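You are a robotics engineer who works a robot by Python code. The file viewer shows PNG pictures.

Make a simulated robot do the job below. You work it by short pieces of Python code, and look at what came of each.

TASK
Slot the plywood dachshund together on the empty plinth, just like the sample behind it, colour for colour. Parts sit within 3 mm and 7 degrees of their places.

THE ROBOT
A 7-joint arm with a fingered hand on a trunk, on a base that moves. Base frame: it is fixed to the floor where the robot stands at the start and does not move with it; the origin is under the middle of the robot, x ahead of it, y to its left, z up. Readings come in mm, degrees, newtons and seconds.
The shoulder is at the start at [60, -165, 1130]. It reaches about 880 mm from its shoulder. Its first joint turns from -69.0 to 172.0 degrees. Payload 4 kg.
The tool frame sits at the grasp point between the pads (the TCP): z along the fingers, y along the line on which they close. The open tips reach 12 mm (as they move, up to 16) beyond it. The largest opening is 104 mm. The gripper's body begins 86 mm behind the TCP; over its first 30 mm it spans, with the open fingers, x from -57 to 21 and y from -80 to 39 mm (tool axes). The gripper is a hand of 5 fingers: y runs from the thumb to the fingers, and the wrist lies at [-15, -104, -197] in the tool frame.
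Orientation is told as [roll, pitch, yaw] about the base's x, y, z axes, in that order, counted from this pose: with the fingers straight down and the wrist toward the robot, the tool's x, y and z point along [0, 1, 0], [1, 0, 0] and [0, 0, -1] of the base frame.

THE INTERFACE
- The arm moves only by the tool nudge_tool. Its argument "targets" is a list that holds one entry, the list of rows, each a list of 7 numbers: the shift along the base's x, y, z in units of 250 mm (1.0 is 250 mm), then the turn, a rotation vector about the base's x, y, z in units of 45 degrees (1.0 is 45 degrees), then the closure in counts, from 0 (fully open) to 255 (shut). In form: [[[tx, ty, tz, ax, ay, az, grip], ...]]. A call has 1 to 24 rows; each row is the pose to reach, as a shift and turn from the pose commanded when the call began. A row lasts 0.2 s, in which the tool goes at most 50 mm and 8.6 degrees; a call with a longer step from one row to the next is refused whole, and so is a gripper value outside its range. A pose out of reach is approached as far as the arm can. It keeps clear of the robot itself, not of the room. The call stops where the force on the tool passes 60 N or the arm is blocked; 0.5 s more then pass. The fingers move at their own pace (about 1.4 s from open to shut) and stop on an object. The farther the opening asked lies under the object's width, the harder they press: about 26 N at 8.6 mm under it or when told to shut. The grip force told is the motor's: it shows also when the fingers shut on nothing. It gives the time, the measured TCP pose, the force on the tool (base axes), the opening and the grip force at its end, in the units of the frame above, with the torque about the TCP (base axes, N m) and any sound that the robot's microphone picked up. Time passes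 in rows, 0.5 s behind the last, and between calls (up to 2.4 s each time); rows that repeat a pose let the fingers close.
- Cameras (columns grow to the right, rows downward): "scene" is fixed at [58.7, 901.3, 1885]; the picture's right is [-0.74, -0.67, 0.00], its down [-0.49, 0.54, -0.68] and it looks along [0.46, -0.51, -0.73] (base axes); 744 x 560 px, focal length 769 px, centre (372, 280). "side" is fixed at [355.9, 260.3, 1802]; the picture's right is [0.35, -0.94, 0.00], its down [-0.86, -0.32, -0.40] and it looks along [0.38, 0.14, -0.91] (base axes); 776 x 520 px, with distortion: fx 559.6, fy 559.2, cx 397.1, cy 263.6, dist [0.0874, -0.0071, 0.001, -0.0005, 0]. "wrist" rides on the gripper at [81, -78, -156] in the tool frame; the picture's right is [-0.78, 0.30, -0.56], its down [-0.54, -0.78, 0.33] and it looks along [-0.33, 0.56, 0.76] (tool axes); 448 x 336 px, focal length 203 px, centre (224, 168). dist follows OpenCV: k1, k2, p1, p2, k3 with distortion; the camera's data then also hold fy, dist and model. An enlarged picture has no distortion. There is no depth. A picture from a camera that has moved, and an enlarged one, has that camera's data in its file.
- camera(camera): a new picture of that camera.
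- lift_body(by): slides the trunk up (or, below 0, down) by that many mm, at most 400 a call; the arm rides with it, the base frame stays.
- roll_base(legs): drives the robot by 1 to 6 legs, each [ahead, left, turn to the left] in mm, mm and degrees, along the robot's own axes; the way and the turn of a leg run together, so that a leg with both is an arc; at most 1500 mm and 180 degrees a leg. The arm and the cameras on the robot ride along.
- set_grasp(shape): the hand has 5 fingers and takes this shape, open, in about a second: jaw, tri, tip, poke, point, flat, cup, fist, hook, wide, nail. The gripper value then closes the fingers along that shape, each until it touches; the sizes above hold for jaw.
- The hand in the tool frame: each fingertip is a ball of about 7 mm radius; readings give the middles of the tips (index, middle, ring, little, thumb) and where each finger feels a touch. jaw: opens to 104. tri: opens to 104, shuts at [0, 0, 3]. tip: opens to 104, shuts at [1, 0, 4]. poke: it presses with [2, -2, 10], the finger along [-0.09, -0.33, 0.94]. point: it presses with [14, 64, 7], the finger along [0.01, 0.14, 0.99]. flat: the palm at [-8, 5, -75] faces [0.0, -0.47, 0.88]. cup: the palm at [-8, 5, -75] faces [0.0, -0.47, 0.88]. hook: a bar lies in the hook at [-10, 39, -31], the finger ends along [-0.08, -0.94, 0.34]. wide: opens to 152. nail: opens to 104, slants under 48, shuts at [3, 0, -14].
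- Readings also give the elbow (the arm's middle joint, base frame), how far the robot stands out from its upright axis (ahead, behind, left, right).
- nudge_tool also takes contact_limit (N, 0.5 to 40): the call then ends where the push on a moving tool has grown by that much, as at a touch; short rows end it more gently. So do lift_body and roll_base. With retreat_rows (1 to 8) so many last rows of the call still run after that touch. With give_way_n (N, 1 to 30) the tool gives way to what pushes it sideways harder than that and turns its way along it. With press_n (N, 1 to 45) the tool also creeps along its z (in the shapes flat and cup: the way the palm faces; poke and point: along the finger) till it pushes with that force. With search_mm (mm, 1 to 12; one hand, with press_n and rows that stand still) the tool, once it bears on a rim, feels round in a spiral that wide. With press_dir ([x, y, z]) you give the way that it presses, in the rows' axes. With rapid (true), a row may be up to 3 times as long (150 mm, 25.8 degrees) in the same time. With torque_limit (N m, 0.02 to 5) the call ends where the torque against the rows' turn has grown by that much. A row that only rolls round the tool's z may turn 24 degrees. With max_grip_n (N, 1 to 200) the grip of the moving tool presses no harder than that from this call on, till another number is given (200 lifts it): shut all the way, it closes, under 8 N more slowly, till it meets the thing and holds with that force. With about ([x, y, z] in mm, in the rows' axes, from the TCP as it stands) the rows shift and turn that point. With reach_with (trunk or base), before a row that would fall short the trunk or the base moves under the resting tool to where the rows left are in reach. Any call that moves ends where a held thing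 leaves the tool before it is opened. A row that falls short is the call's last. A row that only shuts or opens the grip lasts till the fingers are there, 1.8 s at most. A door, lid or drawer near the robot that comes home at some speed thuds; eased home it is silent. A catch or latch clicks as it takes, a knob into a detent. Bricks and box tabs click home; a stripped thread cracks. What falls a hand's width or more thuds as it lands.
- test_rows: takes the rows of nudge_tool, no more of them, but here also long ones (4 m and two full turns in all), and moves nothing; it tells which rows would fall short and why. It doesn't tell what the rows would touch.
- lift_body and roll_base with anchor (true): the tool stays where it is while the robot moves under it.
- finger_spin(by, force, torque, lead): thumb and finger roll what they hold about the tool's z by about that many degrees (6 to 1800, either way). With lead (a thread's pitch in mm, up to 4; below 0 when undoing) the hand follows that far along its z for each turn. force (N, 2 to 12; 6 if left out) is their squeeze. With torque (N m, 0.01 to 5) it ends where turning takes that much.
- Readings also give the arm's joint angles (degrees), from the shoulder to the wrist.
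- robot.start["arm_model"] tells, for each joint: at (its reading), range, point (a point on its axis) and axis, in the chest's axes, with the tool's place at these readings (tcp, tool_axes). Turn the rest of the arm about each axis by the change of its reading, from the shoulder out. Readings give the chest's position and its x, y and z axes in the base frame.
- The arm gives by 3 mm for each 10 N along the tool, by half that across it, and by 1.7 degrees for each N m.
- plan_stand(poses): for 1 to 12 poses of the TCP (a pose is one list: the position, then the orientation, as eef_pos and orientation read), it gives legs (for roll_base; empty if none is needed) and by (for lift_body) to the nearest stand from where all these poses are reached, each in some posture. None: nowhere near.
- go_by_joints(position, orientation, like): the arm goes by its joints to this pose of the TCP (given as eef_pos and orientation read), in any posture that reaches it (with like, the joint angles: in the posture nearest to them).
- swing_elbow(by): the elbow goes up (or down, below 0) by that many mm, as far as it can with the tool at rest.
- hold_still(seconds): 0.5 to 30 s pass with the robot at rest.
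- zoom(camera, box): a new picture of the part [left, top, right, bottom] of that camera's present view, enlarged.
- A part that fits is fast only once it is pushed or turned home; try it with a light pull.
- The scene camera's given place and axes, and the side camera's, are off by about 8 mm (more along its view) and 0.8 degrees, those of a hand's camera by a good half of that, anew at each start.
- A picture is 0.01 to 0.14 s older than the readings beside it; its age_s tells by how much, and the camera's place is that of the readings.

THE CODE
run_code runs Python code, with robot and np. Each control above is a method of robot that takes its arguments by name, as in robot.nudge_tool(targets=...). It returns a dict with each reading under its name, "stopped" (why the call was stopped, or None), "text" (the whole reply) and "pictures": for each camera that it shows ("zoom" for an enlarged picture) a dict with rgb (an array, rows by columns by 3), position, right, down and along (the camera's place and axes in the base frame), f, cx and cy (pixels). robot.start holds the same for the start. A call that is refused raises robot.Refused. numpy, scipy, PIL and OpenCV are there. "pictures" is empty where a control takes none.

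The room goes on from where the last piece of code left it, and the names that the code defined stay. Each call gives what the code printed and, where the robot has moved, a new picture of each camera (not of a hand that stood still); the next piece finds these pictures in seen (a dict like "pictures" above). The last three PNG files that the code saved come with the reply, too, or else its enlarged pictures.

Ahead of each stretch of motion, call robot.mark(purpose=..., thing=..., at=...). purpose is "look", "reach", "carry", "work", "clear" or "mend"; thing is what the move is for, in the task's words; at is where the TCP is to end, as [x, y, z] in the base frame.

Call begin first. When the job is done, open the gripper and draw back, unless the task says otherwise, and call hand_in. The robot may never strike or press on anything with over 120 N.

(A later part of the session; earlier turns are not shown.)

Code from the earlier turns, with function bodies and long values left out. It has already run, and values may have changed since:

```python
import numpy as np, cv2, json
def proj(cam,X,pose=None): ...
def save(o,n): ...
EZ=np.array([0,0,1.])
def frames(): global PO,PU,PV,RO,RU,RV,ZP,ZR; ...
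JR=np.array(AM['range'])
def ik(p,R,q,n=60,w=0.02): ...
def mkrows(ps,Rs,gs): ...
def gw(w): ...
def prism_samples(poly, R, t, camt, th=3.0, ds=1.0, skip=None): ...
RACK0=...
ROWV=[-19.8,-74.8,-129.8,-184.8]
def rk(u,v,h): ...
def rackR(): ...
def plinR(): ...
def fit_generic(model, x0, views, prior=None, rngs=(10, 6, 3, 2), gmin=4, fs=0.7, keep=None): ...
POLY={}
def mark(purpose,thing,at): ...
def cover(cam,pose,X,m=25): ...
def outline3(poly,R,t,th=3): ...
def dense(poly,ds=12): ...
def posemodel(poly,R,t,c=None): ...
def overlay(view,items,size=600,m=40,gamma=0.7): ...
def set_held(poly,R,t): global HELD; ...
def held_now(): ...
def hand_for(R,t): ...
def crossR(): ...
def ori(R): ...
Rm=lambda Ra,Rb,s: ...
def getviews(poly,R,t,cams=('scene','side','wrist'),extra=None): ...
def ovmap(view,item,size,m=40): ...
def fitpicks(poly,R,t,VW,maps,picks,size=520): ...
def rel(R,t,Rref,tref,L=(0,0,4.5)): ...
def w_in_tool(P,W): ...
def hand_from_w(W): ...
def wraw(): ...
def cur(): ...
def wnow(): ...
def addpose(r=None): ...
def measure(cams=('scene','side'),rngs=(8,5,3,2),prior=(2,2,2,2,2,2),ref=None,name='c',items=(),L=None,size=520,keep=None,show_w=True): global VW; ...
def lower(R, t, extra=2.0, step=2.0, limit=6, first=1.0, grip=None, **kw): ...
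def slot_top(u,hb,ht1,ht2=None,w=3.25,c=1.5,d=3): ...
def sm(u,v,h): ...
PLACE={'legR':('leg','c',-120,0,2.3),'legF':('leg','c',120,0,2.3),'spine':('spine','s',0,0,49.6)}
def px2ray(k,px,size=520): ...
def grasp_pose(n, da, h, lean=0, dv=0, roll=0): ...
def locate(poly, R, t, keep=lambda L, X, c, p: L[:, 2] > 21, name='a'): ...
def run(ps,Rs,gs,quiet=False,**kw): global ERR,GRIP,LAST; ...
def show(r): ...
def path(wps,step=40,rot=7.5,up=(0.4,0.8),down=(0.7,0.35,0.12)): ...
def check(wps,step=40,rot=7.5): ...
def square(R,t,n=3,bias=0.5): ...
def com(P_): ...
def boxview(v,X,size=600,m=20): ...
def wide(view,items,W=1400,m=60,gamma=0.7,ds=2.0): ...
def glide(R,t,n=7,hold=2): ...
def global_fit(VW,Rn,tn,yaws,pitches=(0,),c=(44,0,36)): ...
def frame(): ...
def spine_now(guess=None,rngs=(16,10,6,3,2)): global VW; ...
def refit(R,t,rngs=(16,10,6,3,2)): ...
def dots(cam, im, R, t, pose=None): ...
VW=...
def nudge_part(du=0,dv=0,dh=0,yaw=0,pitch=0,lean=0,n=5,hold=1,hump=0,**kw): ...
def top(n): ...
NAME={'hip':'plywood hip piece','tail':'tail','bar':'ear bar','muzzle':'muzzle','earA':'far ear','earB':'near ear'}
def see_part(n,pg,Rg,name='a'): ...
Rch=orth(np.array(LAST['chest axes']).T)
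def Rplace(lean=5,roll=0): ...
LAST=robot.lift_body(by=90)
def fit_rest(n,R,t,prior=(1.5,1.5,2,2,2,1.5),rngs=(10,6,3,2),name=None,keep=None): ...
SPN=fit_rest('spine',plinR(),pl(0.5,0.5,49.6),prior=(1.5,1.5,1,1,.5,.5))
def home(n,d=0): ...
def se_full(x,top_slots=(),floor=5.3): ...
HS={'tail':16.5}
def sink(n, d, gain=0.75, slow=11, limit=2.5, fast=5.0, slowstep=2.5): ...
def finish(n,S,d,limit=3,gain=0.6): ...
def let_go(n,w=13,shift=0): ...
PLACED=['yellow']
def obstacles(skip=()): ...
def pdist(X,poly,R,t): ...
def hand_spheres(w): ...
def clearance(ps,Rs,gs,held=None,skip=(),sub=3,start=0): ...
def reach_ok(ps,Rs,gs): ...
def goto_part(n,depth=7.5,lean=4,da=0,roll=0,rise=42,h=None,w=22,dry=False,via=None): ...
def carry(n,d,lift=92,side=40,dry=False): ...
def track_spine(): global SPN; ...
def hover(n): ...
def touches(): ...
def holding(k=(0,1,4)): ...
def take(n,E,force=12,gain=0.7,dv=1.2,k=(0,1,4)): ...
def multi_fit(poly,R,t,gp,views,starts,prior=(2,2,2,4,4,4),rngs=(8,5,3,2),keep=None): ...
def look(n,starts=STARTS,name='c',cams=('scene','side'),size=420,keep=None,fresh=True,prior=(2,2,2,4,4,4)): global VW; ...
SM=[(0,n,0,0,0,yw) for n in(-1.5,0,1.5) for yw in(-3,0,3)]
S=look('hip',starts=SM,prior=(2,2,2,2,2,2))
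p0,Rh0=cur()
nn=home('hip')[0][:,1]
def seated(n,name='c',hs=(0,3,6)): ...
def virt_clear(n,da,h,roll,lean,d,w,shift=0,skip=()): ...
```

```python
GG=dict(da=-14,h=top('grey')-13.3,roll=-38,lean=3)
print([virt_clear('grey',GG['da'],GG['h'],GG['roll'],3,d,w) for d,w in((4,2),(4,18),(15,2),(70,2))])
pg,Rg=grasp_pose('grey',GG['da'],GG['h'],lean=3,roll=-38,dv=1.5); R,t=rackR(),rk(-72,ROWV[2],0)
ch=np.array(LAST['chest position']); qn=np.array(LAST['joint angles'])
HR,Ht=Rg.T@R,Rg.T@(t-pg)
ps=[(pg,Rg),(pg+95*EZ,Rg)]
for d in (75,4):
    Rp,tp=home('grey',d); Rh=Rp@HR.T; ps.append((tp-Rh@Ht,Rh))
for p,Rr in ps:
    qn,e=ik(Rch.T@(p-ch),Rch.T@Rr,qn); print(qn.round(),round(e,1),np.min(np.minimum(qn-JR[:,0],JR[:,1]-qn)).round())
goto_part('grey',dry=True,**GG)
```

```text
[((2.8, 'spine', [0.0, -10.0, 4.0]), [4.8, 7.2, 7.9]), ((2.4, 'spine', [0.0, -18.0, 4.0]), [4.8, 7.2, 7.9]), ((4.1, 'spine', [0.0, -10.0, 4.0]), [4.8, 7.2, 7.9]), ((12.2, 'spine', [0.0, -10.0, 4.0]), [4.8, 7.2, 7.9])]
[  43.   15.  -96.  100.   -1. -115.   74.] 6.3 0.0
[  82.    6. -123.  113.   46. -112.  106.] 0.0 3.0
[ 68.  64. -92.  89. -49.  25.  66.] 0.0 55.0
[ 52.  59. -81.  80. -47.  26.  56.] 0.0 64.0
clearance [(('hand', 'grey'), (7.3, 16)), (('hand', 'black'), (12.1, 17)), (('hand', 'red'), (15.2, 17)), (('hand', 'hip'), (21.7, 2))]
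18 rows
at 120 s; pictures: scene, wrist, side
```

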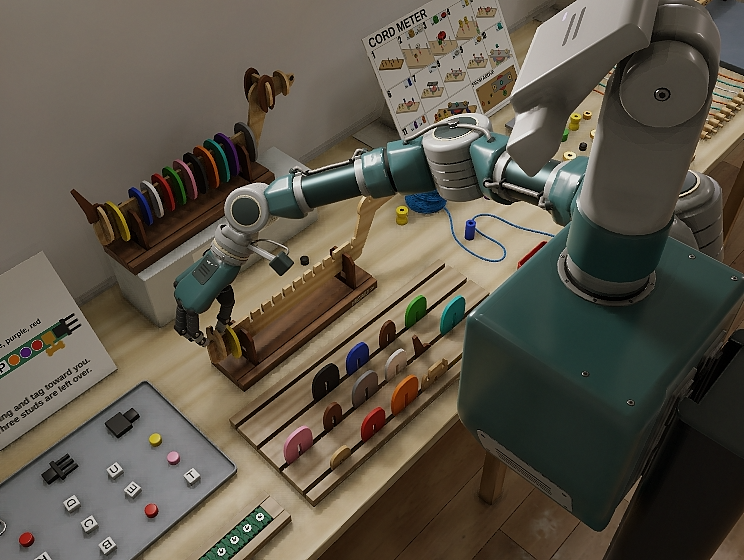

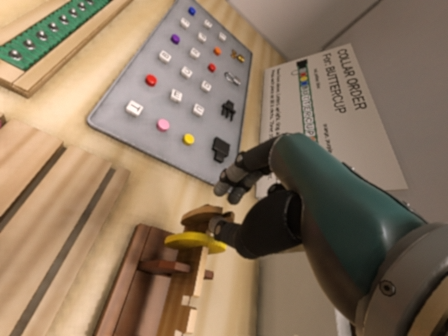

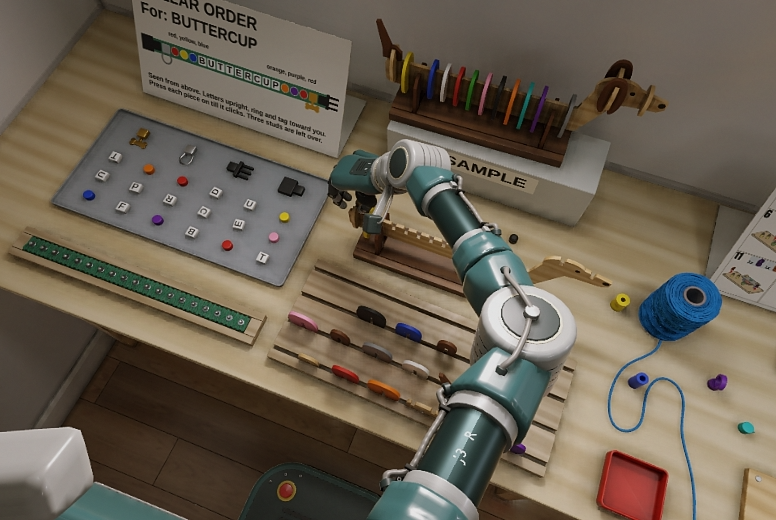

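```python
GG=dict(da=-13.8,h=top('grey')-13.6,roll=-35,lean=3)
print([virt_clear('grey',GG['da'],GG['h'],GG['roll'],3,d,w) for d,w in((5,2),(5,18))])
pg,Rg=grasp_pose('grey',GG['da'],GG['h'],lean=3,roll=-35,dv=1.5); p0,Rh0=cur()
HR,Ht=Rg.T@R,Rg.T@(t-pg); Rp,tp=home('grey',75); Rh=Rp@HR.T; pp=tp-Rh@Ht
print(robot.test_rows(targets=[mkrows([p0+40*EZ,(p0+pg)/2+60*EZ,pg+50*EZ,pg,pg+30*EZ,pg+90*EZ,(pg+pp)/2+70*EZ,pp,pp-70*EZ],[Rh0,Rm(Rh0,Rg,.5),Rg,Rg,Rg,Rg,Rm(Rg,Rh,.5),Rh,Rh],[200]*9)])['text'].split('\n')[0])
G=goto_part('grey',rise=36,**GG); print(LAST['joint angles'])
E=see_part('grey',*G); track_spine()
```

```text
[((2.7, 'spine', [0.0, -10.0, 4.0]), [4.7, 7.9, 8.2]), ((2.2, 'spine', [0.0, -18.0, 4.0]), [4.7, 7.9, 8.2])]
every row is in reach
clearance [(('hand', 'grey'), (7.3, 17)), (('hand', 'black'), (12.5, 17)), (('hand', 'red'), (15.5, 17)), (('hand', 'hip'), (18.8, 2))]
18 rows
pos [575.0, 403.2, 873.5] ori [-35.1, -2.9, -2.7] F [0.2, 0.2, 0.5] T [0.01, 0.0, 0.03] w 21.9 gf 0.0 stop 
  off aim [ 0.01 -1.98  1.11] off command [-0.25 -1.67  2.06]
[61.5, 11.8, -116.8, 102.5, 22.6, -110.6, 96.3]
seen off [ 1.6  -0.44  2.1 ] [('wrist', 203, 166)] hand off the grasp (u,v,h) [ 0.37  1.54 -0.68]
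spine rest [-0.01 -0.03 -0.02 -0.    0.01 -0.01] [('scene', 1824, 1568), ('side', 1837, 1280)]
spine now [array([-0.28,  0.89, -0.5 ]), array([-0.28,  0.35,  0.29])]
at 124 s; pictures: scene, wrist, side, a.png
```

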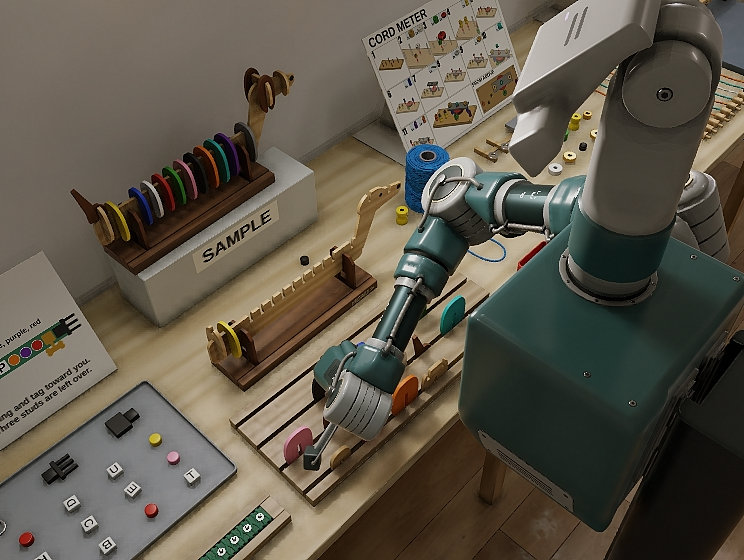

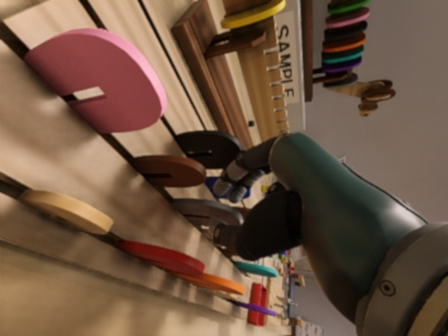

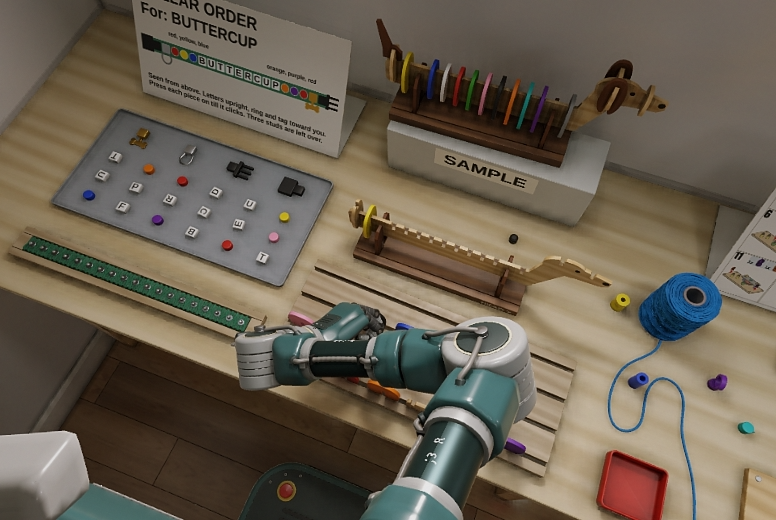

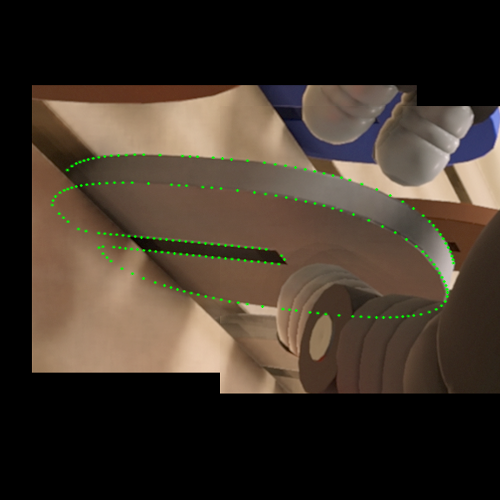

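```python
take('grey',E,force=15)
carry('grey',hover('grey'),lift=90); print(LAST['joint angles'])
S=look('grey',starts=[(0,n,0,tl,rl,yw) for n in(-1.5,1.5) for tl in(-3,2) for rl in(-4,0,4) for yw in(-6,0,6)])
```

```text
pos [575.3, 403.1, 873.1] ori [-35.1, -3.0, -2.6] F [0.27, 0.11, 0.23] T [0.03, 0.01, -0.01] w 2.2 gf 15.3 stop 
    ['touch: [[7.4, 1.3, 4.0], [-8.5, 1.3, 3.0], -, -, [0.0, -4.9, 3.1]]']
  off aim [ 0.25 -0.13 -0.39] off command [-0.   -1.8   1.66]
[[7.9, 5.5, 4.6], [-9.1, 5.6, 2.5], [-25.2, -7.0, -58.2], [-36.0, -7.9, -63.7], [-0.2, -10.3, 2.2]] grip point on part [-13.3    1.82  70.38]
clearance [(('part', 'spine'), (6.7, 18)), (('hand', 'spine'), (12.2, 18)), (('part', 'white'), (23.3, 2)), (('part', 'leg'), (25.5, 18))]
19 rows
pos [770.0, 200.7, 983.7] ori [-35.4, -3.0, 88.3] F [-0.3, 0.2, -0.4] T [-0.03, 0.02, -0.04] w 0.8 gf 14.8 stop 
    ['touch: [[8.0, -0.4, 3.5], [-9.3, 1.2, 3.3], -, -, [-0.2, -5.8, 3.1]]']
  off aim [-0.13  1.14  0.69] off command [-0.13 -0.66  2.35]
[[7.8, 5.0, 3.6], [-8.5, 5.6, 4.1], [-24.3, -4.1, -65.4], [-36.9, -6.0, -69.9], [-1.5, -10.0, 1.4]]
[96.4, 57.3, -133.4, 87.9, -3.6, 19.9, 36.1]
fit [('scene', 296, 237), ('side', 9, 4)] (0, 1.5, 0, -3, 0, 6)
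mouth [ 0.55 -1.96 74.46] rot [-3.31 -2.33 -0.11] slot top [-1.37  0.78 74.34]
at 130 s; pictures: scene, wrist, side, c.png
```

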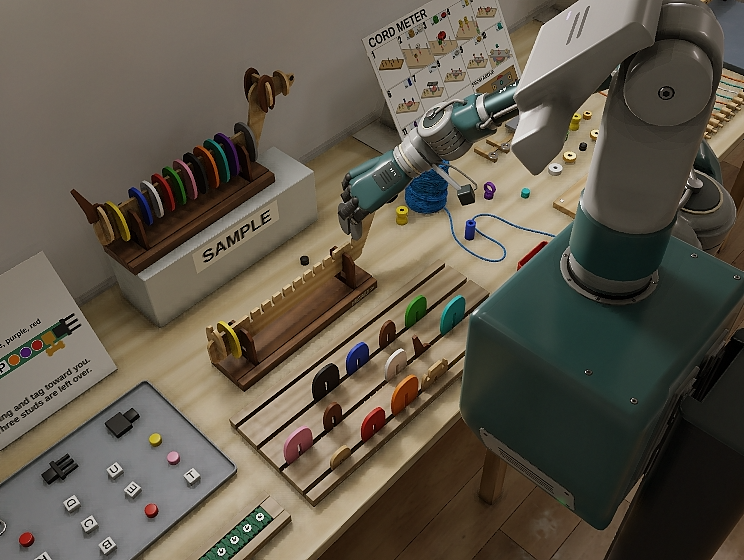

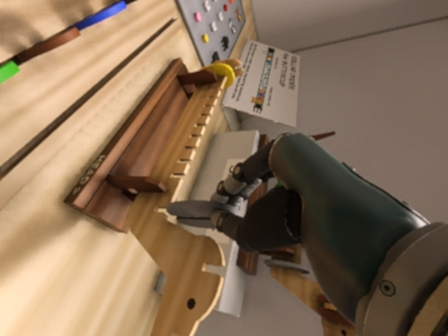

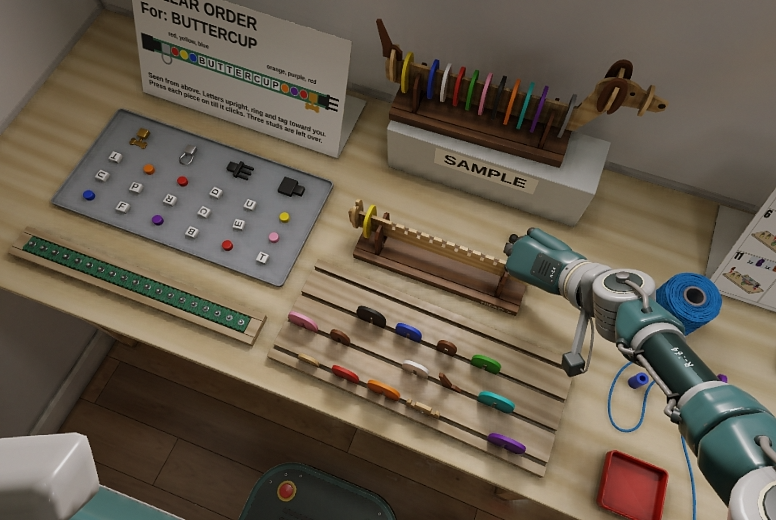

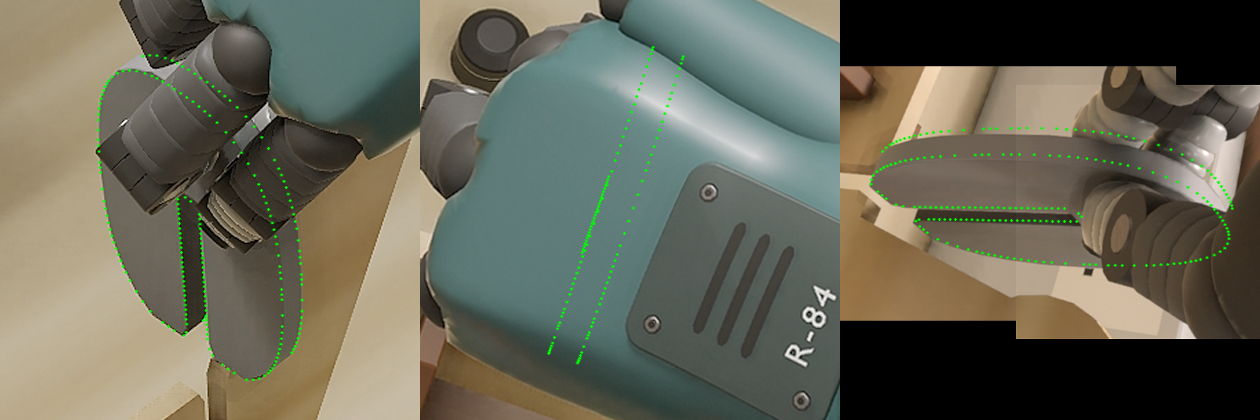

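```python
def wrist_refined(u0,u1,extra=None,name=None,anchor=None):
    wp=wnow(); Rs,ts=SPN; P_=POLY['spine']
    D=dense(P_,10); D=D[(D[:,0]>u0)&(D[:,0]<u1)]
    X=outline3(D,Rs,ts)[0]
    if extra is not None: X=np.vstack([X,extra])
    im=cover('wrist',wp,X,m=35); c=((u0+u1)/2,0,60) if anchor is None else anchor
    md=posemodel(P_,Rs,ts,c=c); x,info,sd=fit_generic(md,np.zeros(6),[(im,'wrist',wp)],prior=np.array([1.2,1.2,1.2,.15,.15,.15]),rngs=(8,5,3,2),keep=lambda L,X,c,p:(L[:,0]>u0)&(L[:,0]<u1),gmin=3)
    _,Rf,tf=md(x); Rd=Rs@Rf.T; wp2=(ts+Rd@(wp[0]-tf),Rd@wp[1]); print('wrist fix',x,info)
    if name:
        o,mp=boxview((im,'wrist',wp2),X,800)
        for u in (proj('wrist',ts+prism_samples(P_,Rs,ts,wp2[0],ds=1.5)[0]@Rs.T,wp2)-mp[0])*mp[1]:
            if np.abs(u).max()<3000: cv2.circle(o,(int(u[0]),int(u[1])),1,(0,255,0),-1)
        save(o,name)
    return (im,'wrist',wp2)
def look2(n,starts=SM,cams=('scene','wrist'),urange=None,name='c',prior=(2,2,2,3,3,3),wname=None):
    global VW
    R,t=held_now(); u=PLACE[n][2]; ur=(u-70,u+60) if urange is None else urange
    VW=getviews(POLY[n],R,t,[c for c in cams if c!='wrist'])+[wrist_refined(*ur,extra=np.vstack(outline3(dense(POLY[n]),R,t)),name=wname,anchor=(u,0,PLACE[n][4]-49.6+HS[n]+10))]
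    return look(n,starts=starts,name=name,cams=cams,fresh=False,prior=prior)
S=look2('grey',starts=[(0,n,0,tl,rl,yw) for n in(-1.5,1.5) for tl in(0,3) for rl in(-2,2) for yw in(-3,3)],wname='a')
```

```text
wrist fix [-1.41 -0.35  0.76  0.1   0.28  0.22] [('wrist', 528, 332)]
fit [('scene', 292, 241), ('wrist', 275, 225)] (0, -1.5, 0, 3, 2, 3)
mouth [ 2.02 -3.24 72.62] rot [-2.74 -1.98 -0.06] slot top [ 0.38 -0.98 72.54]
at 130 s; pictures: a.png, c.png
```

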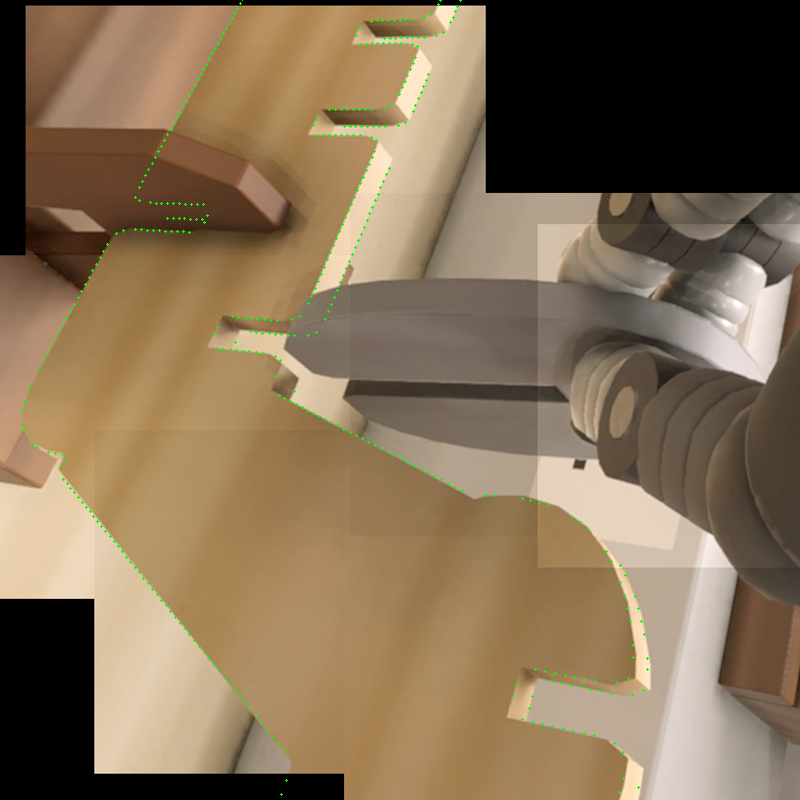

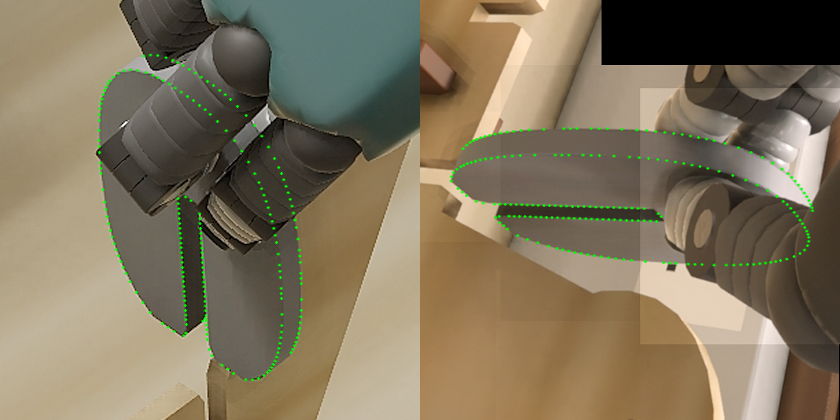

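```python
sink('grey',22)
S=look2('grey',prior=(2,2,2,2,2,2))
p0,Rh0=cur()
clearance(np.array([p0-EZ*(S['top'][2]-5)]*2),[Rh0]*2,[255,gw(17)],sub=1)
```

```text
shift [ 0.56 -0.13 -0.01]
pos [769.3, 200.6, 932.1] ori [-33.7, -5.4, 88.5] F [0.3, 0.5, -0.2] T [0.01, -0.01, 0.04] w 0.8 gf 15.0 stop 
    ['touch: [[8.1, 0.4, 4.1], [-8.9, 2.2, 2.9], -, -, [0.3, -4.7, 3.0]]']
  off aim [ 2.22  0.58 -4.17] off command [ 2.09 -0.09 -1.81]
wrist fix [-0.94  1.4  -1.47  0.1   0.5   0.15] [('wrist', 395, 237)]
fit [('scene', 309, 241), ('wrist', 250, 159)] (0, 1.5, 0, 0, 0, 0)
mouth [ 0.01  0.61 19.89] rot [-0.58  0.67  0.35] slot top [ 0.57  1.1  19.88]
clearance [(('hand', 'spine'), (-0.1, 1)), (('hand', 'leg'), (3.9, 1)), (('hand', 'green'), (117.7, 1))]
at 133 s; pictures: scene, wrist, side, c.png
```

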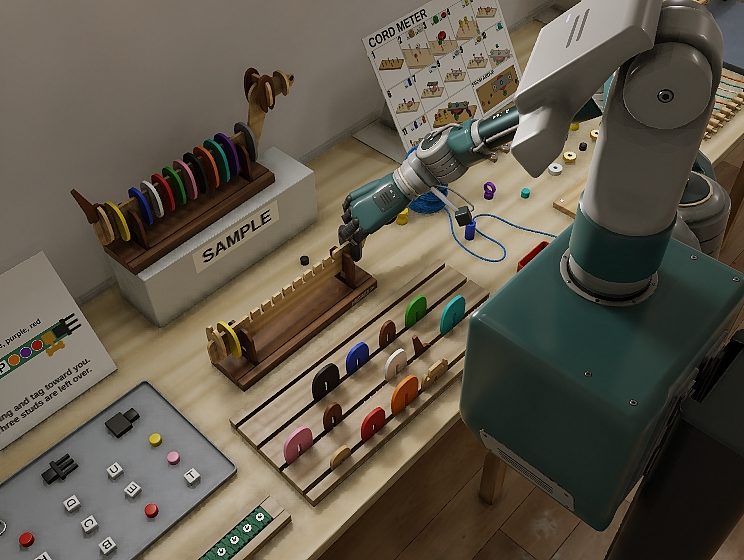

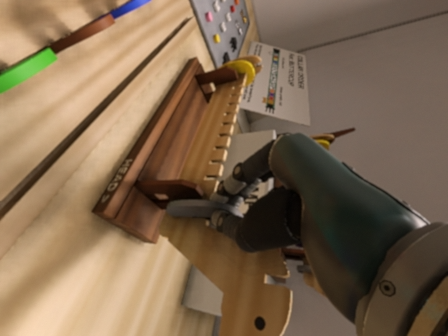

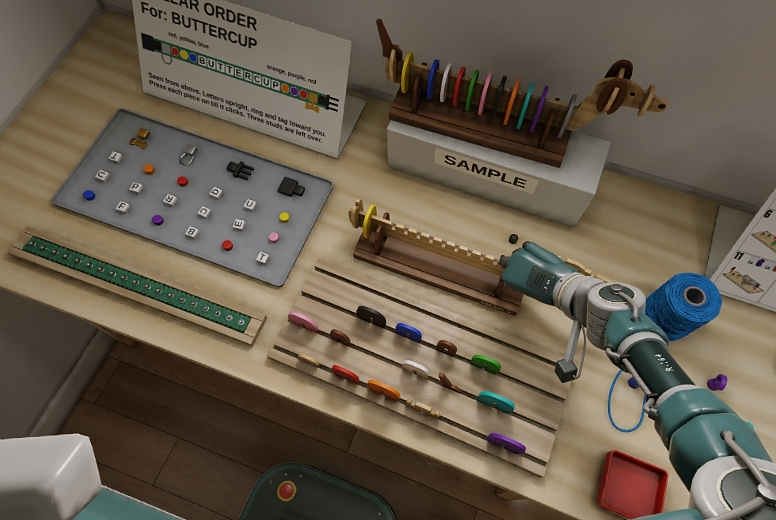

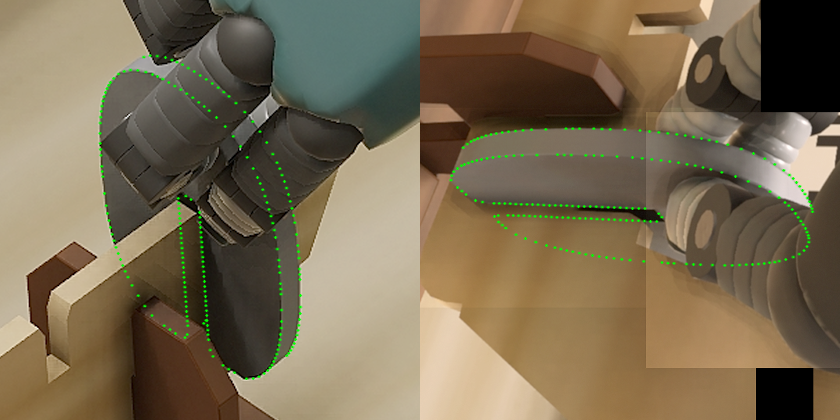

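```python
finish('grey',S,6)
assert not LAST['stopped'] and LAST['force'][2]<2.5
def let_go(n,w=17,dn=0,da=0,up=2):
    p0,Rh0=cur(); mark('clear',NAME.get(n,n+' rib'),p0+40*EZ); R=home(n)[0]; d=R[:,1]*dn+R[:,0]*da
    run([p0+d*0.5,p0+d+up*EZ],[Rh0]*2,[gw(w-3),gw(w)]); print(LAST['fingertips']); PLACED.append(n)
let_go('grey',w=17,da=-1.5,up=1.5)
R,t=home('grey'); VW=getviews(POLY['grey'],R,t,('scene',))+[wrist_refined(80,200,extra=np.vstack(outline3(dense(POLY['grey']),R,t)))]
sc,(Rf,tf),info,s=multi_fit(POLY['grey'],R,t,(0,0,HS['grey']),VW,[(0,0,h,0,0,0) for h in (0,3,6)],prior=(1,1,3,2,2,3))
print(rel(Rf,tf,R,t,L=(0,0,HS['grey'])),info); save(np.hstack([overlay(v,[(POLY['grey'],Rf,tf)],420) for v in VW]),'c')
```

```text
shift -0.40000000000000013 down 13.879999999999999
pos [770.4, 201.4, 918.9] ori [-33.7, -5.4, 88.5] F [-0.5, 0.0, -0.6] T [0.0, -0.01, -0.01] w 0.9 gf 14.5 stop 
    ['touch: [[9.2, 1.2, 4.0], [-9.7, 1.3, 2.9], -, -, [0.0, -4.8, 3.5]]']
  off aim [-0.68  0.31  2.3 ] off command [1.41 0.22 0.49]
pos [768.4, 200.8, 920.4] ori [-33.7, -5.4, 88.5] F [0.0, 0.1, 0.0] T [-0.01, 0.01, 0.01] w 17.2 gf 0.2 stop 
  off aim [-0.68  0.05 -0.16] off command [0.73 0.27 0.33]
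[[9.1, 15.1, 4.3], [-9.7, 16.1, 4.3], [-24.9, -7.1, -55.8], [-35.7, -9.1, -61.7], [0.2, -15.7, 2.3]]
wrist fix [-1.14 -0.04 -0.9   0.1   0.44  0.04] [('wrist', 308, 179)]
(array([-0.3 , -0.31, -0.18]), array([ 0.08,  0.39, -1.62])) [('scene', 235, 153), ('wrist', 251, 173)]
at 137 s; pictures: scene, wrist, side, c.png
```

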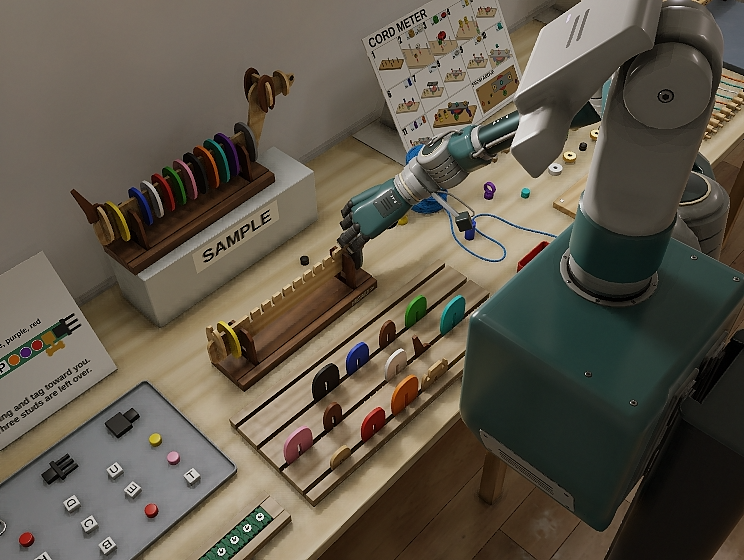

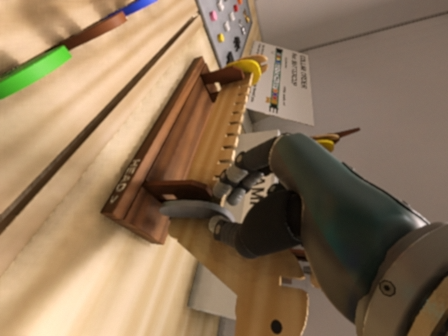

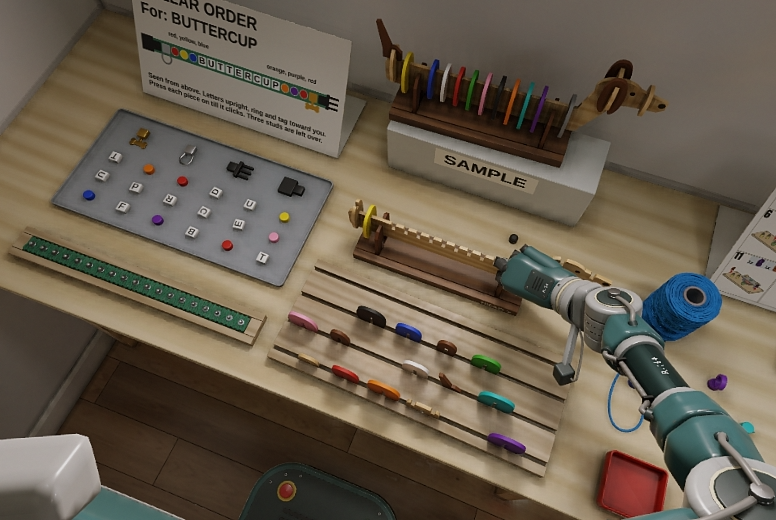

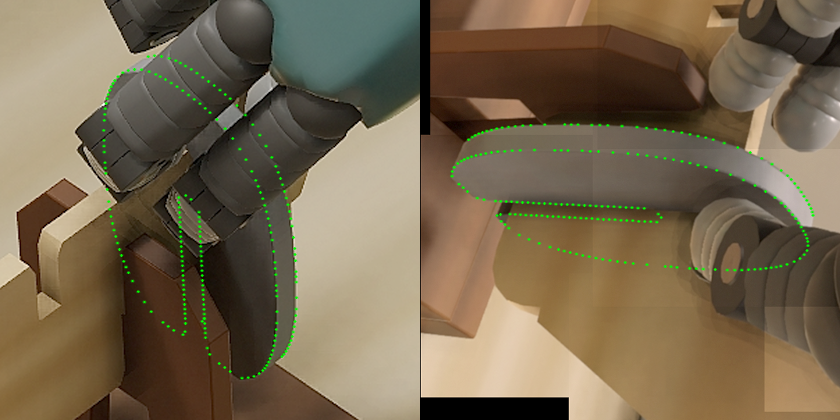

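```python
def goto_part(n,depth=7.5,lean=4,da=0,roll=0,rise=40,h=None,w=22,dry=False,out=None,minc=2.5):
    pg,Rg=grasp_pose(n,da,top(n)-depth if h is None else h,lean=lean,roll=roll,dv=1.0)
    p0,Rh0=cur(); zt=p0[2]+rise; zh=rk(0,0,112)[2]; out=EZ if out is None else out
    wps=[(p0+rise*0.55*out,Rh0,None),(np.r_[(0.75*p0+0.25*pg)[:2],zt],Rm(Rh0,Rg,0.25),gw(w))]
    wps+=[(np.r_[(0.12*p0+0.88*pg)[:2],zh+18],Rm(Rh0,Rg,0.93),gw(w)),(np.r_[pg[:2],max(zh-12,pg[2]+20)],Rg,None),(pg+0.3*EZ,Rg,None)]
    ps,Rs,gs=path(wps,step=42,up=(0.25,0.6),down=(0.7,0.45,0.25,0.1)); reach_ok(ps,Rs,gs)
    c=clearance(ps,Rs,gs,start=1); print(len(ps),'rows')
    assert c>minc
    if dry: return
    mark('reach',NAME.get(n,n+' rib'),pg); run(ps,Rs,gs); return pg-1.0*RV,Rg
G=goto_part('purple',out=-cur()[1][:,2],rise=36); print(LAST['joint angles'])
E=see_part('purple',*G); track_spine(); seated('grey',name='b')
assert np.abs(E[0]).max()<4
take('purple',E)
carry('purple',hover('purple'),lift=84); print(LAST['joint angles'])
S=look('purple')
```

```text
clearance [(('hand', 'purple'), (7.0, 16)), (('hand', 'grey'), (9.1, 1)), (('hand', 'spine'), (13.7, 1)), (('hand', 'leg'), (24.2, 1))]
18 rows
pos [508.4, 138.3, 886.0] ori [0.1, -4.5, -2.7] F [-0.5, -0.4, 0.4] T [0.0, -0.04, -0.01] w 21.6 gf 0.1 stop 
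  off aim [ 0.37 -1.76  0.6 ] off command [ 1.1  -1.49  0.92]
[52.7, 85.3, -112.5, 126.3, -16.3, -43.8, 105.7]
seen off [0.97 0.06 0.01] [('wrist', 253, 167)] hand off the grasp (u,v,h) [0.73 1.46 0.88]
spine rest [-0.17 -0.09 -0.   -0.    0.01 -0.03] [('scene', 1776, 1510), ('side', 1813, 1266)]
spine now [array([-0.45,  0.87, -0.48]), array([-0.45,  0.19,  0.27])]
grey seated off [ 0.22 -0.64 -0.84] [-0.11  0.34 -1.43] [('scene', 282, 237), ('side', 198, 163)]
pos [508.3, 138.4, 886.2] ori [0.1, -4.5, -2.7] F [-0.04, 0.02, 0.15] T [-0.04, -0.03, 0.01] w 2.3 gf 12.1 stop 
    ['touch: [[8.2, 1.2, 4.2], [-8.8, 0.5, 3.6], -, -, [0.5, -5.1, 2.2]]']
  off aim [-0.05  0.1   0.17] off command [ 1.04 -1.38  1.09]
[[7.6, 5.4, 5.6], [-9.3, 6.0, 2.5], [-25.2, -6.6, -60.5], [-36.0, -7.7, -67.3], [-0.2, -9.7, 1.4]] grip point on part [ 0.69  1.32 84.2 ]
clearance [(('part', 'spine'), (6.7, 18)), (('part', 'teal'), (20.9, 5)), (('part', 'leg'), (26.0, 18)), (('part', 'grey'), (41.9, 15))]
19 rows
pos [785.8, 246.4, 997.6] ori [-0.4, -4.2, 88.9] F [0.6, -0.4, -0.2] T [0.02, 0.0, 0.01] w 2.3 gf 12.0 stop 
    ['touch: [[8.6, -0.1, 3.8], [-8.8, 2.0, 2.9], -, -, [0.3, -4.7, 2.4]]']
  off aim [ 0.47  0.29 -0.76] off command [ 1.52 -1.1   0.33]
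[[7.6, 5.6, 3.7], [-9.3, 7.2, 4.4], [-24.5, -3.9, -64.9], [-37.1, -6.1, -70.2], [-0.8, -10.1, 2.2]]
[70.4, 40.9, -79.7, 57.0, 120.7, -71.1, -84.9]
fit [('scene', 369, 282), ('side', 202, 168)] (0, -2, 0, 0, 0, 6)
mouth [ 0.66 -5.29 76.53] rot [-2.36  0.74  6.22] slot top [ 1.21 -3.13 76.48]
at 147 s; pictures: scene, wrist, side, a.png, b.png, c.png
```

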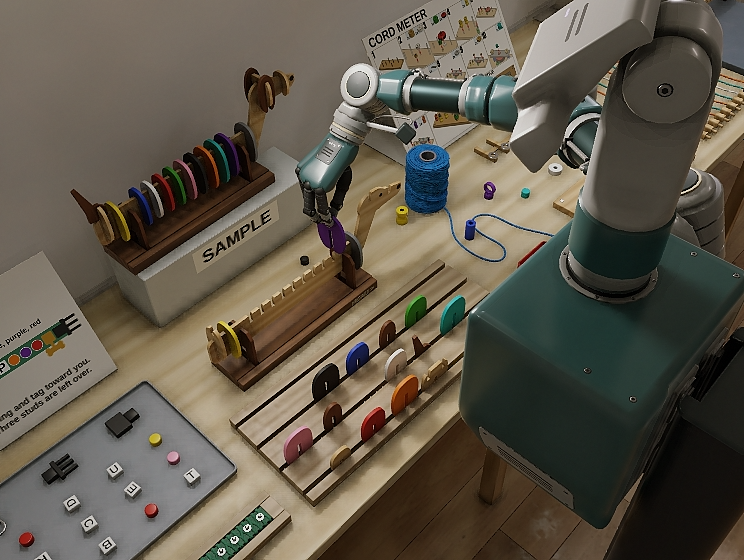

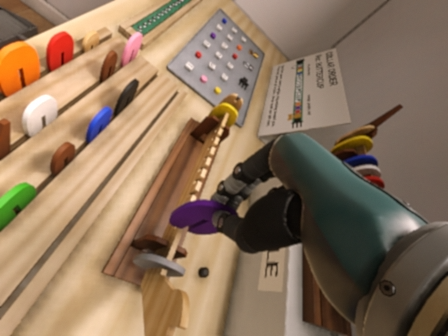

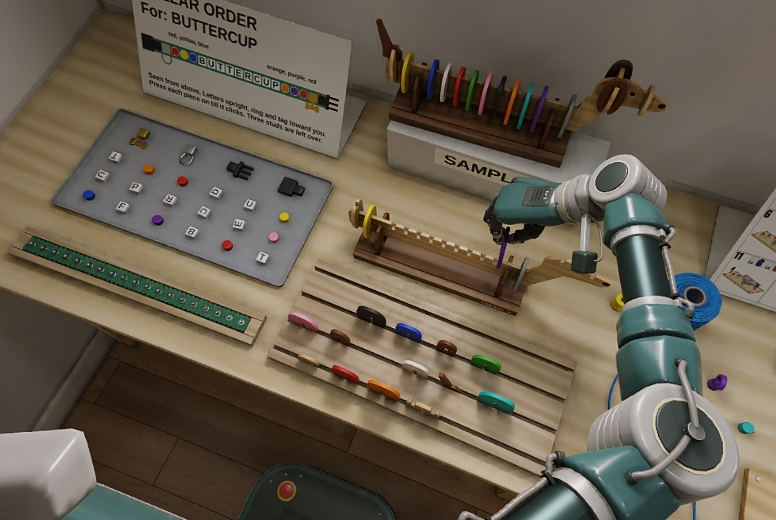

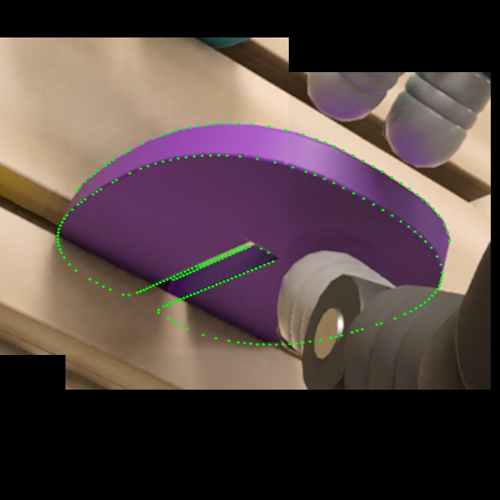

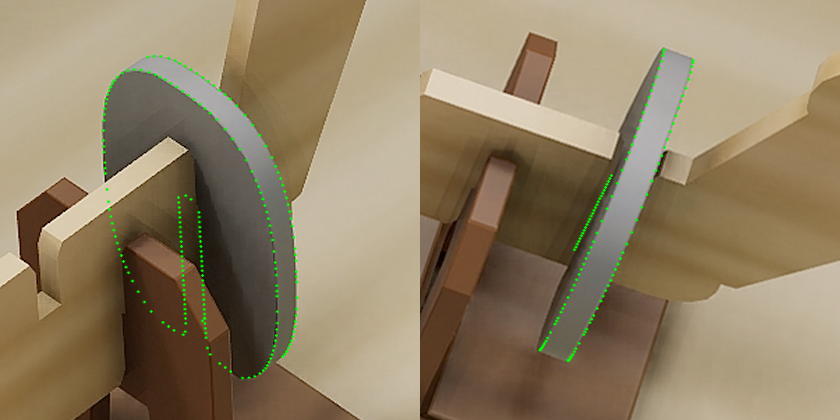

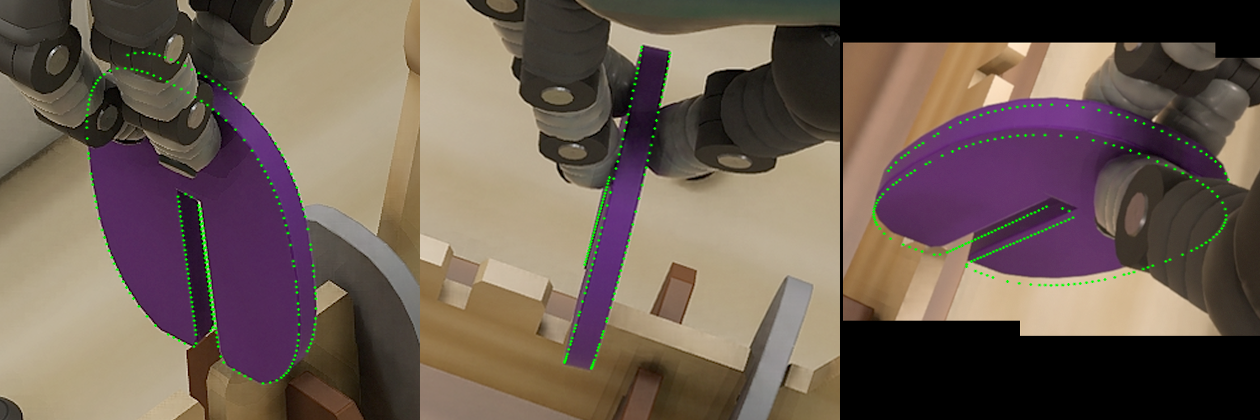

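```python
def place(n,S,d,dn=0,w=17,up=2,lk=None,phase2=18,da=0):
    lk=lk or (lambda: look(n,starts=SM,prior=(2,2,2,2,2,2),name='b'))
    assert S['n']>330 and abs(S['rot'][2])<12 and np.abs(S['mouth'][:2]).max()<9
    sink(n,phase2+4); assert not LAST['stopped']
    S=lk(); assert S['n']>280 and abs(S['top'][1])<2.6 and abs(S['top'][2]-phase2-4)<4 and abs(S['mouth'][0])<1.8
    finish(n,S,d); assert not LAST['stopped'] and LAST['force'][2]<2.5
    let_go(n,w=w,dn=dn,up=up,da=da)
for d in (4,6,8): print(d,virt_clear('purple',0.7,84.2,0,6,d,2),virt_clear('purple',0.7,84.2,0,6,d+2,17))
place('purple',S,5)
seated('purple')
```

```text
4 ((3.2, 'spine', [0.0, -10.0, 4.0]), [6.7, 5.3, 6.4]) ((4.4, 'spine', [0.0, -17.0, 4.0]), [6.7, 5.3, 6.4])
6 ((5.2, 'spine', [0.0, -10.0, 4.0]), [6.7, 5.3, 6.4]) ((6.4, 'spine', [0.0, -17.0, 4.0]), [6.7, 5.3, 6.4])
8 ((7.2, 'spine', [0.0, -10.0, 4.0]), [6.7, 5.3, 6.4]) ((8.4, 'spine', [0.0, -17.0, 4.0]), [6.7, 5.3, 6.4])
shift [-0.51  1.33  0.01]
pos [785.7, 250.7, 944.8] ori [-0.7, -6.5, 82.8] F [0.6, -0.5, -0.8] T [0.03, -0.01, -0.04] w 2.6 gf 11.5 stop 
    ['touch: [[7.8, -0.8, 3.9], [-10.2, 1.2, 3.1], -, -, [-1.5, -5.2, 3.3]]']
  off aim [0.47 1.04 1.64] off command [ 1.99 -0.06  1.98]
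fit [('scene', 304, 263), ('side', 207, 198)] (0, 0, 0, 0, 0, 0)
mouth [ 0.04  2.44 23.75] rot [ 0.54  0.57 -1.56] slot top [ 0.55  1.95 23.75]
shift -1.25 down 18.75
pos [785.5, 248.3, 924.0] ori [-0.7, -6.5, 82.8] F [-0.2, -0.6, 0.3] T [0.0, 0.03, -0.02] w 2.6 gf 11.8 stop 
    ['touch: [[7.5, 0.4, 3.9], [-10.4, 1.1, 3.3], -, -, [-1.0, -4.9, 2.6]]']
  off aim [-0.45  0.5  -1.41] off command [1.54 0.44 0.57]
pos [785.1, 248.3, 925.9] ori [-0.7, -6.5, 82.8] F [0.3, -0.1, -0.2] T [-0.02, 0.0, -0.03] w 17.9 gf 0.1 stop 
  off aim [-0.5  -1.07 -0.29] off command [ 1.04 -0.62  0.28]
[[7.5, 16.1, 4.1], [-9.0, 15.6, 4.6], [-25.1, -5.7, -58.9], [-36.2, -8.2, -63.8], [0.2, -18.4, 3.4]]
purple seated off [ 0.02 -0.31 -0.43] [-0.11  0.03  0.34] [('scene', 309, 248), ('side', 201, 134)]
at 154 s; pictures: scene, wrist, side, b.png, c.png
```

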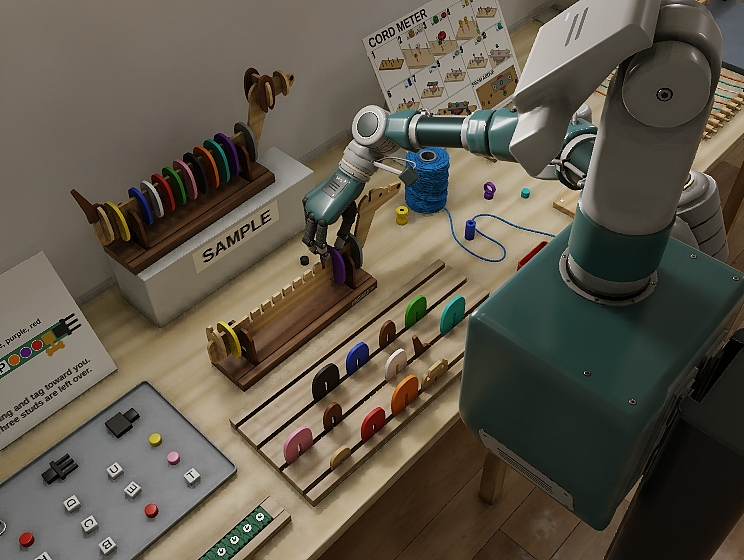

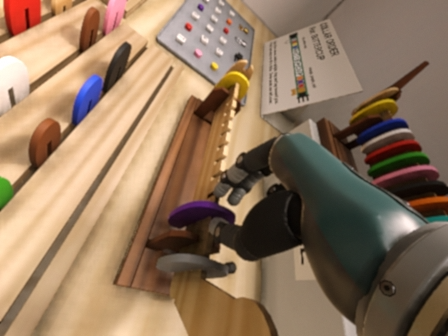

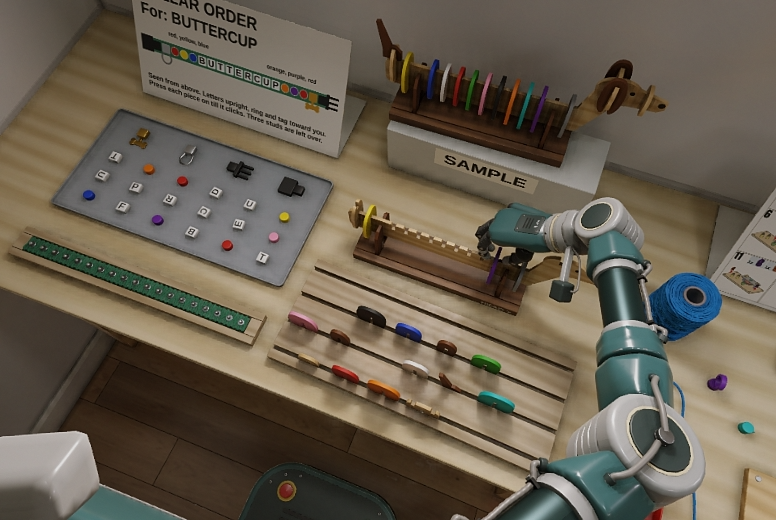

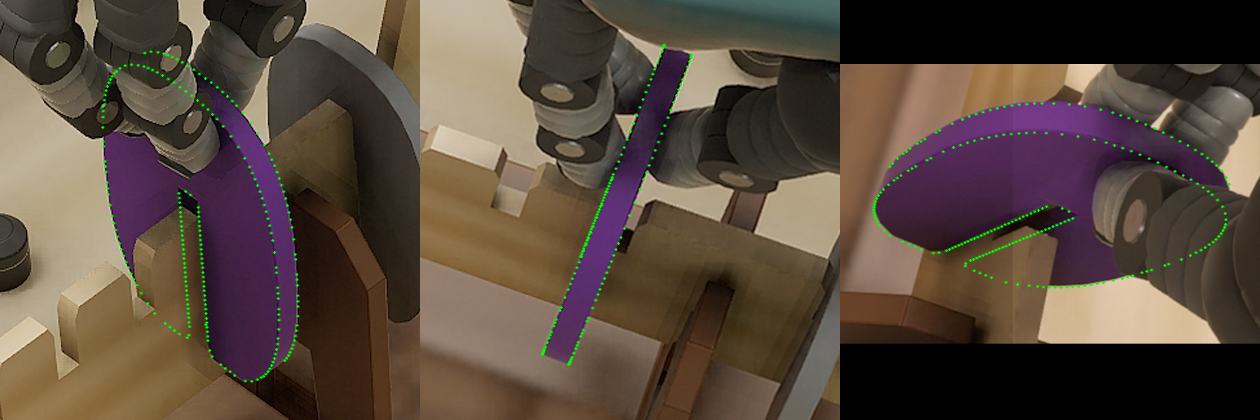

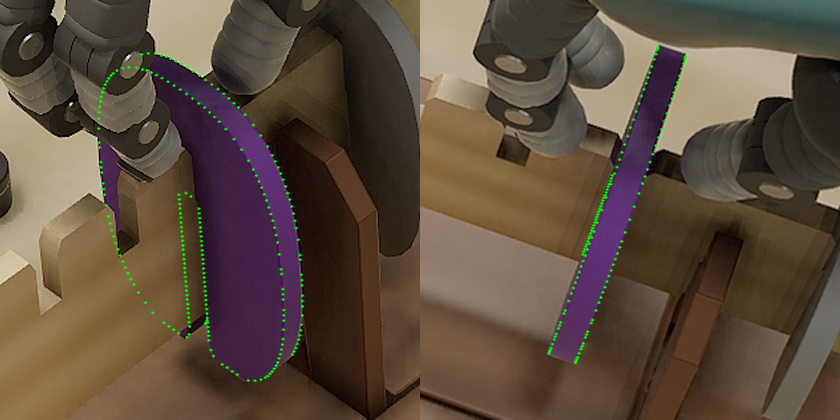

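```python
for d in (5,7,9): print(d,virt_clear('teal',0,top('teal')-7.5,0,5.5,d,2)[0],virt_clear('teal',0,top('teal')-7.5,0,5.5,d+2,20,shift=3)[0],virt_clear('teal',0,top('teal')-7.5,0,5.5,d,16,shift=1.5)[0])
def fetch(n,lift=84,pre=3.5,lk=None,force=12,**kw):
    G=goto_part(n,**kw); E=see_part(n,*G); track_spine()
    assert np.abs(E[0]).max()<4.5
    take(n,E,force=force)
    R,t=held_now(); gp=HELD['R'].T@(np.array([0,0,3.])-HELD['t']); gp[1]=0
    set_held(POLY[n],*posemodel(POLY[n],R,t,c=gp)([0,0,0,0,0,pre])[1:])
    carry(n,hover(n),lift=lift); assert holding()
    return look(n) if lk is None else lk()
_s=sink
def sink(n,d,gain=0.6,**kw): return _s(n,d,gain=gain,**kw)
S=fetch('teal',rise=32)
```

```text
5 (0.3, 'purple', [0.0, -14.0, -4.0]) (-3.2, 'purple', [0.0, -20.0, 0.0]) (-4.4, 'purple', [0.0, -21.0, -4.0])
7 (1.3, 'purple', [0.0, -14.0, -4.0]) (-2.6, 'purple', [0.0, -20.0, 0.0]) (-2.8, 'purple', [0.0, -21.0, -4.0])
9 (2.5, 'purple', [0.0, -14.0, -4.0]) (-1.3, 'purple', [0.0, -20.0, 0.0]) (-2.1, 'purple', [0.0, -19.0, 0.0])
clearance [(('hand', 'teal'), (7.0, 15)), (('hand', 'purple'), (7.5, 1)), (('hand', 'spine'), (17.1, 1)), (('hand', 'grey'), (22.6, 1))]
17 rows
pos [562.3, 173.0, 886.2] ori [0.0, -4.0, -2.6] F [0.6, -0.1, 1.5] T [0.01, -0.01, 0.03] w 20.9 gf 0.0 stop 
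  off aim [-3.    0.8   1.04] off command [-1.96  0.18  1.31]
seen off [-0.31 -2.07  0.13] [('wrist', 261, 182)] hand off the grasp (u,v,h) [-0.43  0.08  1.21]
spine rest [-0.01  0.16 -0.    0.    0.    0.07] [('scene', 1711, 1444), ('side', 1801, 1230)]
spine now [array([-0.46,  0.88, -0.48]), array([-0.46,  0.48,  0.26])]
pos [562.8, 172.8, 885.7] ori [0.0, -4.0, -2.6] F [0.13, 0.02, 0.25] T [0.03, 0.0, 0.02] w 2.9 gf 11.7 stop 
    ['touch: [[9.1, 1.3, 4.0], [-9.0, 1.0, 2.6], -, -, [-0.8, -5.1, 3.5]]']
  off aim [ 2.24 -1.24 -0.91] off command [ 0.28 -1.06  0.4 ]
[[9.2, 5.6, 4.8], [-8.1, 5.6, 3.4], [-25.5, -6.9, -60.0], [-35.6, -8.0, -64.8], [0.2, -10.3, 1.5]] grip point on part [ 0.85  2.29 84.56]
clearance [(('part', 'spine'), (6.7, 17)), (('part', 'purple'), (17.9, 15)), (('part', 'green'), (37.5, 5)), (('part', 'leg'), (46.2, 17))]
18 rows
pos [785.7, 274.5, 1001.1] ori [-0.5, -4.3, 85.6] F [-0.7, 0.3, -0.1] T [0.0, 0.0, 0.0] w 2.6 gf 12.1 stop 
    ['touch: [[8.5, -0.2, 4.7], [-9.2, 0.4, 2.7], -, -, [0.0, -5.0, 3.2]]']
  off aim [-0.27  2.3   2.73] off command [0.   1.24 3.13]
[[9.2, 5.6, 4.8], [-7.9, 5.6, 3.8], [-24.5, -4.5, -65.7], [-37.0, -5.0, -69.8], [0.2, -10.3, 1.5]]
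fit [('scene', 335, 274), ('side', 209, 184)] (0, -2, 0, 0, 0, -6)
mouth [-1.42  0.4  79.74] rot [-0.11  1.41 -0.  ] slot top [-0.13  0.5  79.73]
at 163 s; pictures: scene, wrist, side, a.png, c.png
```

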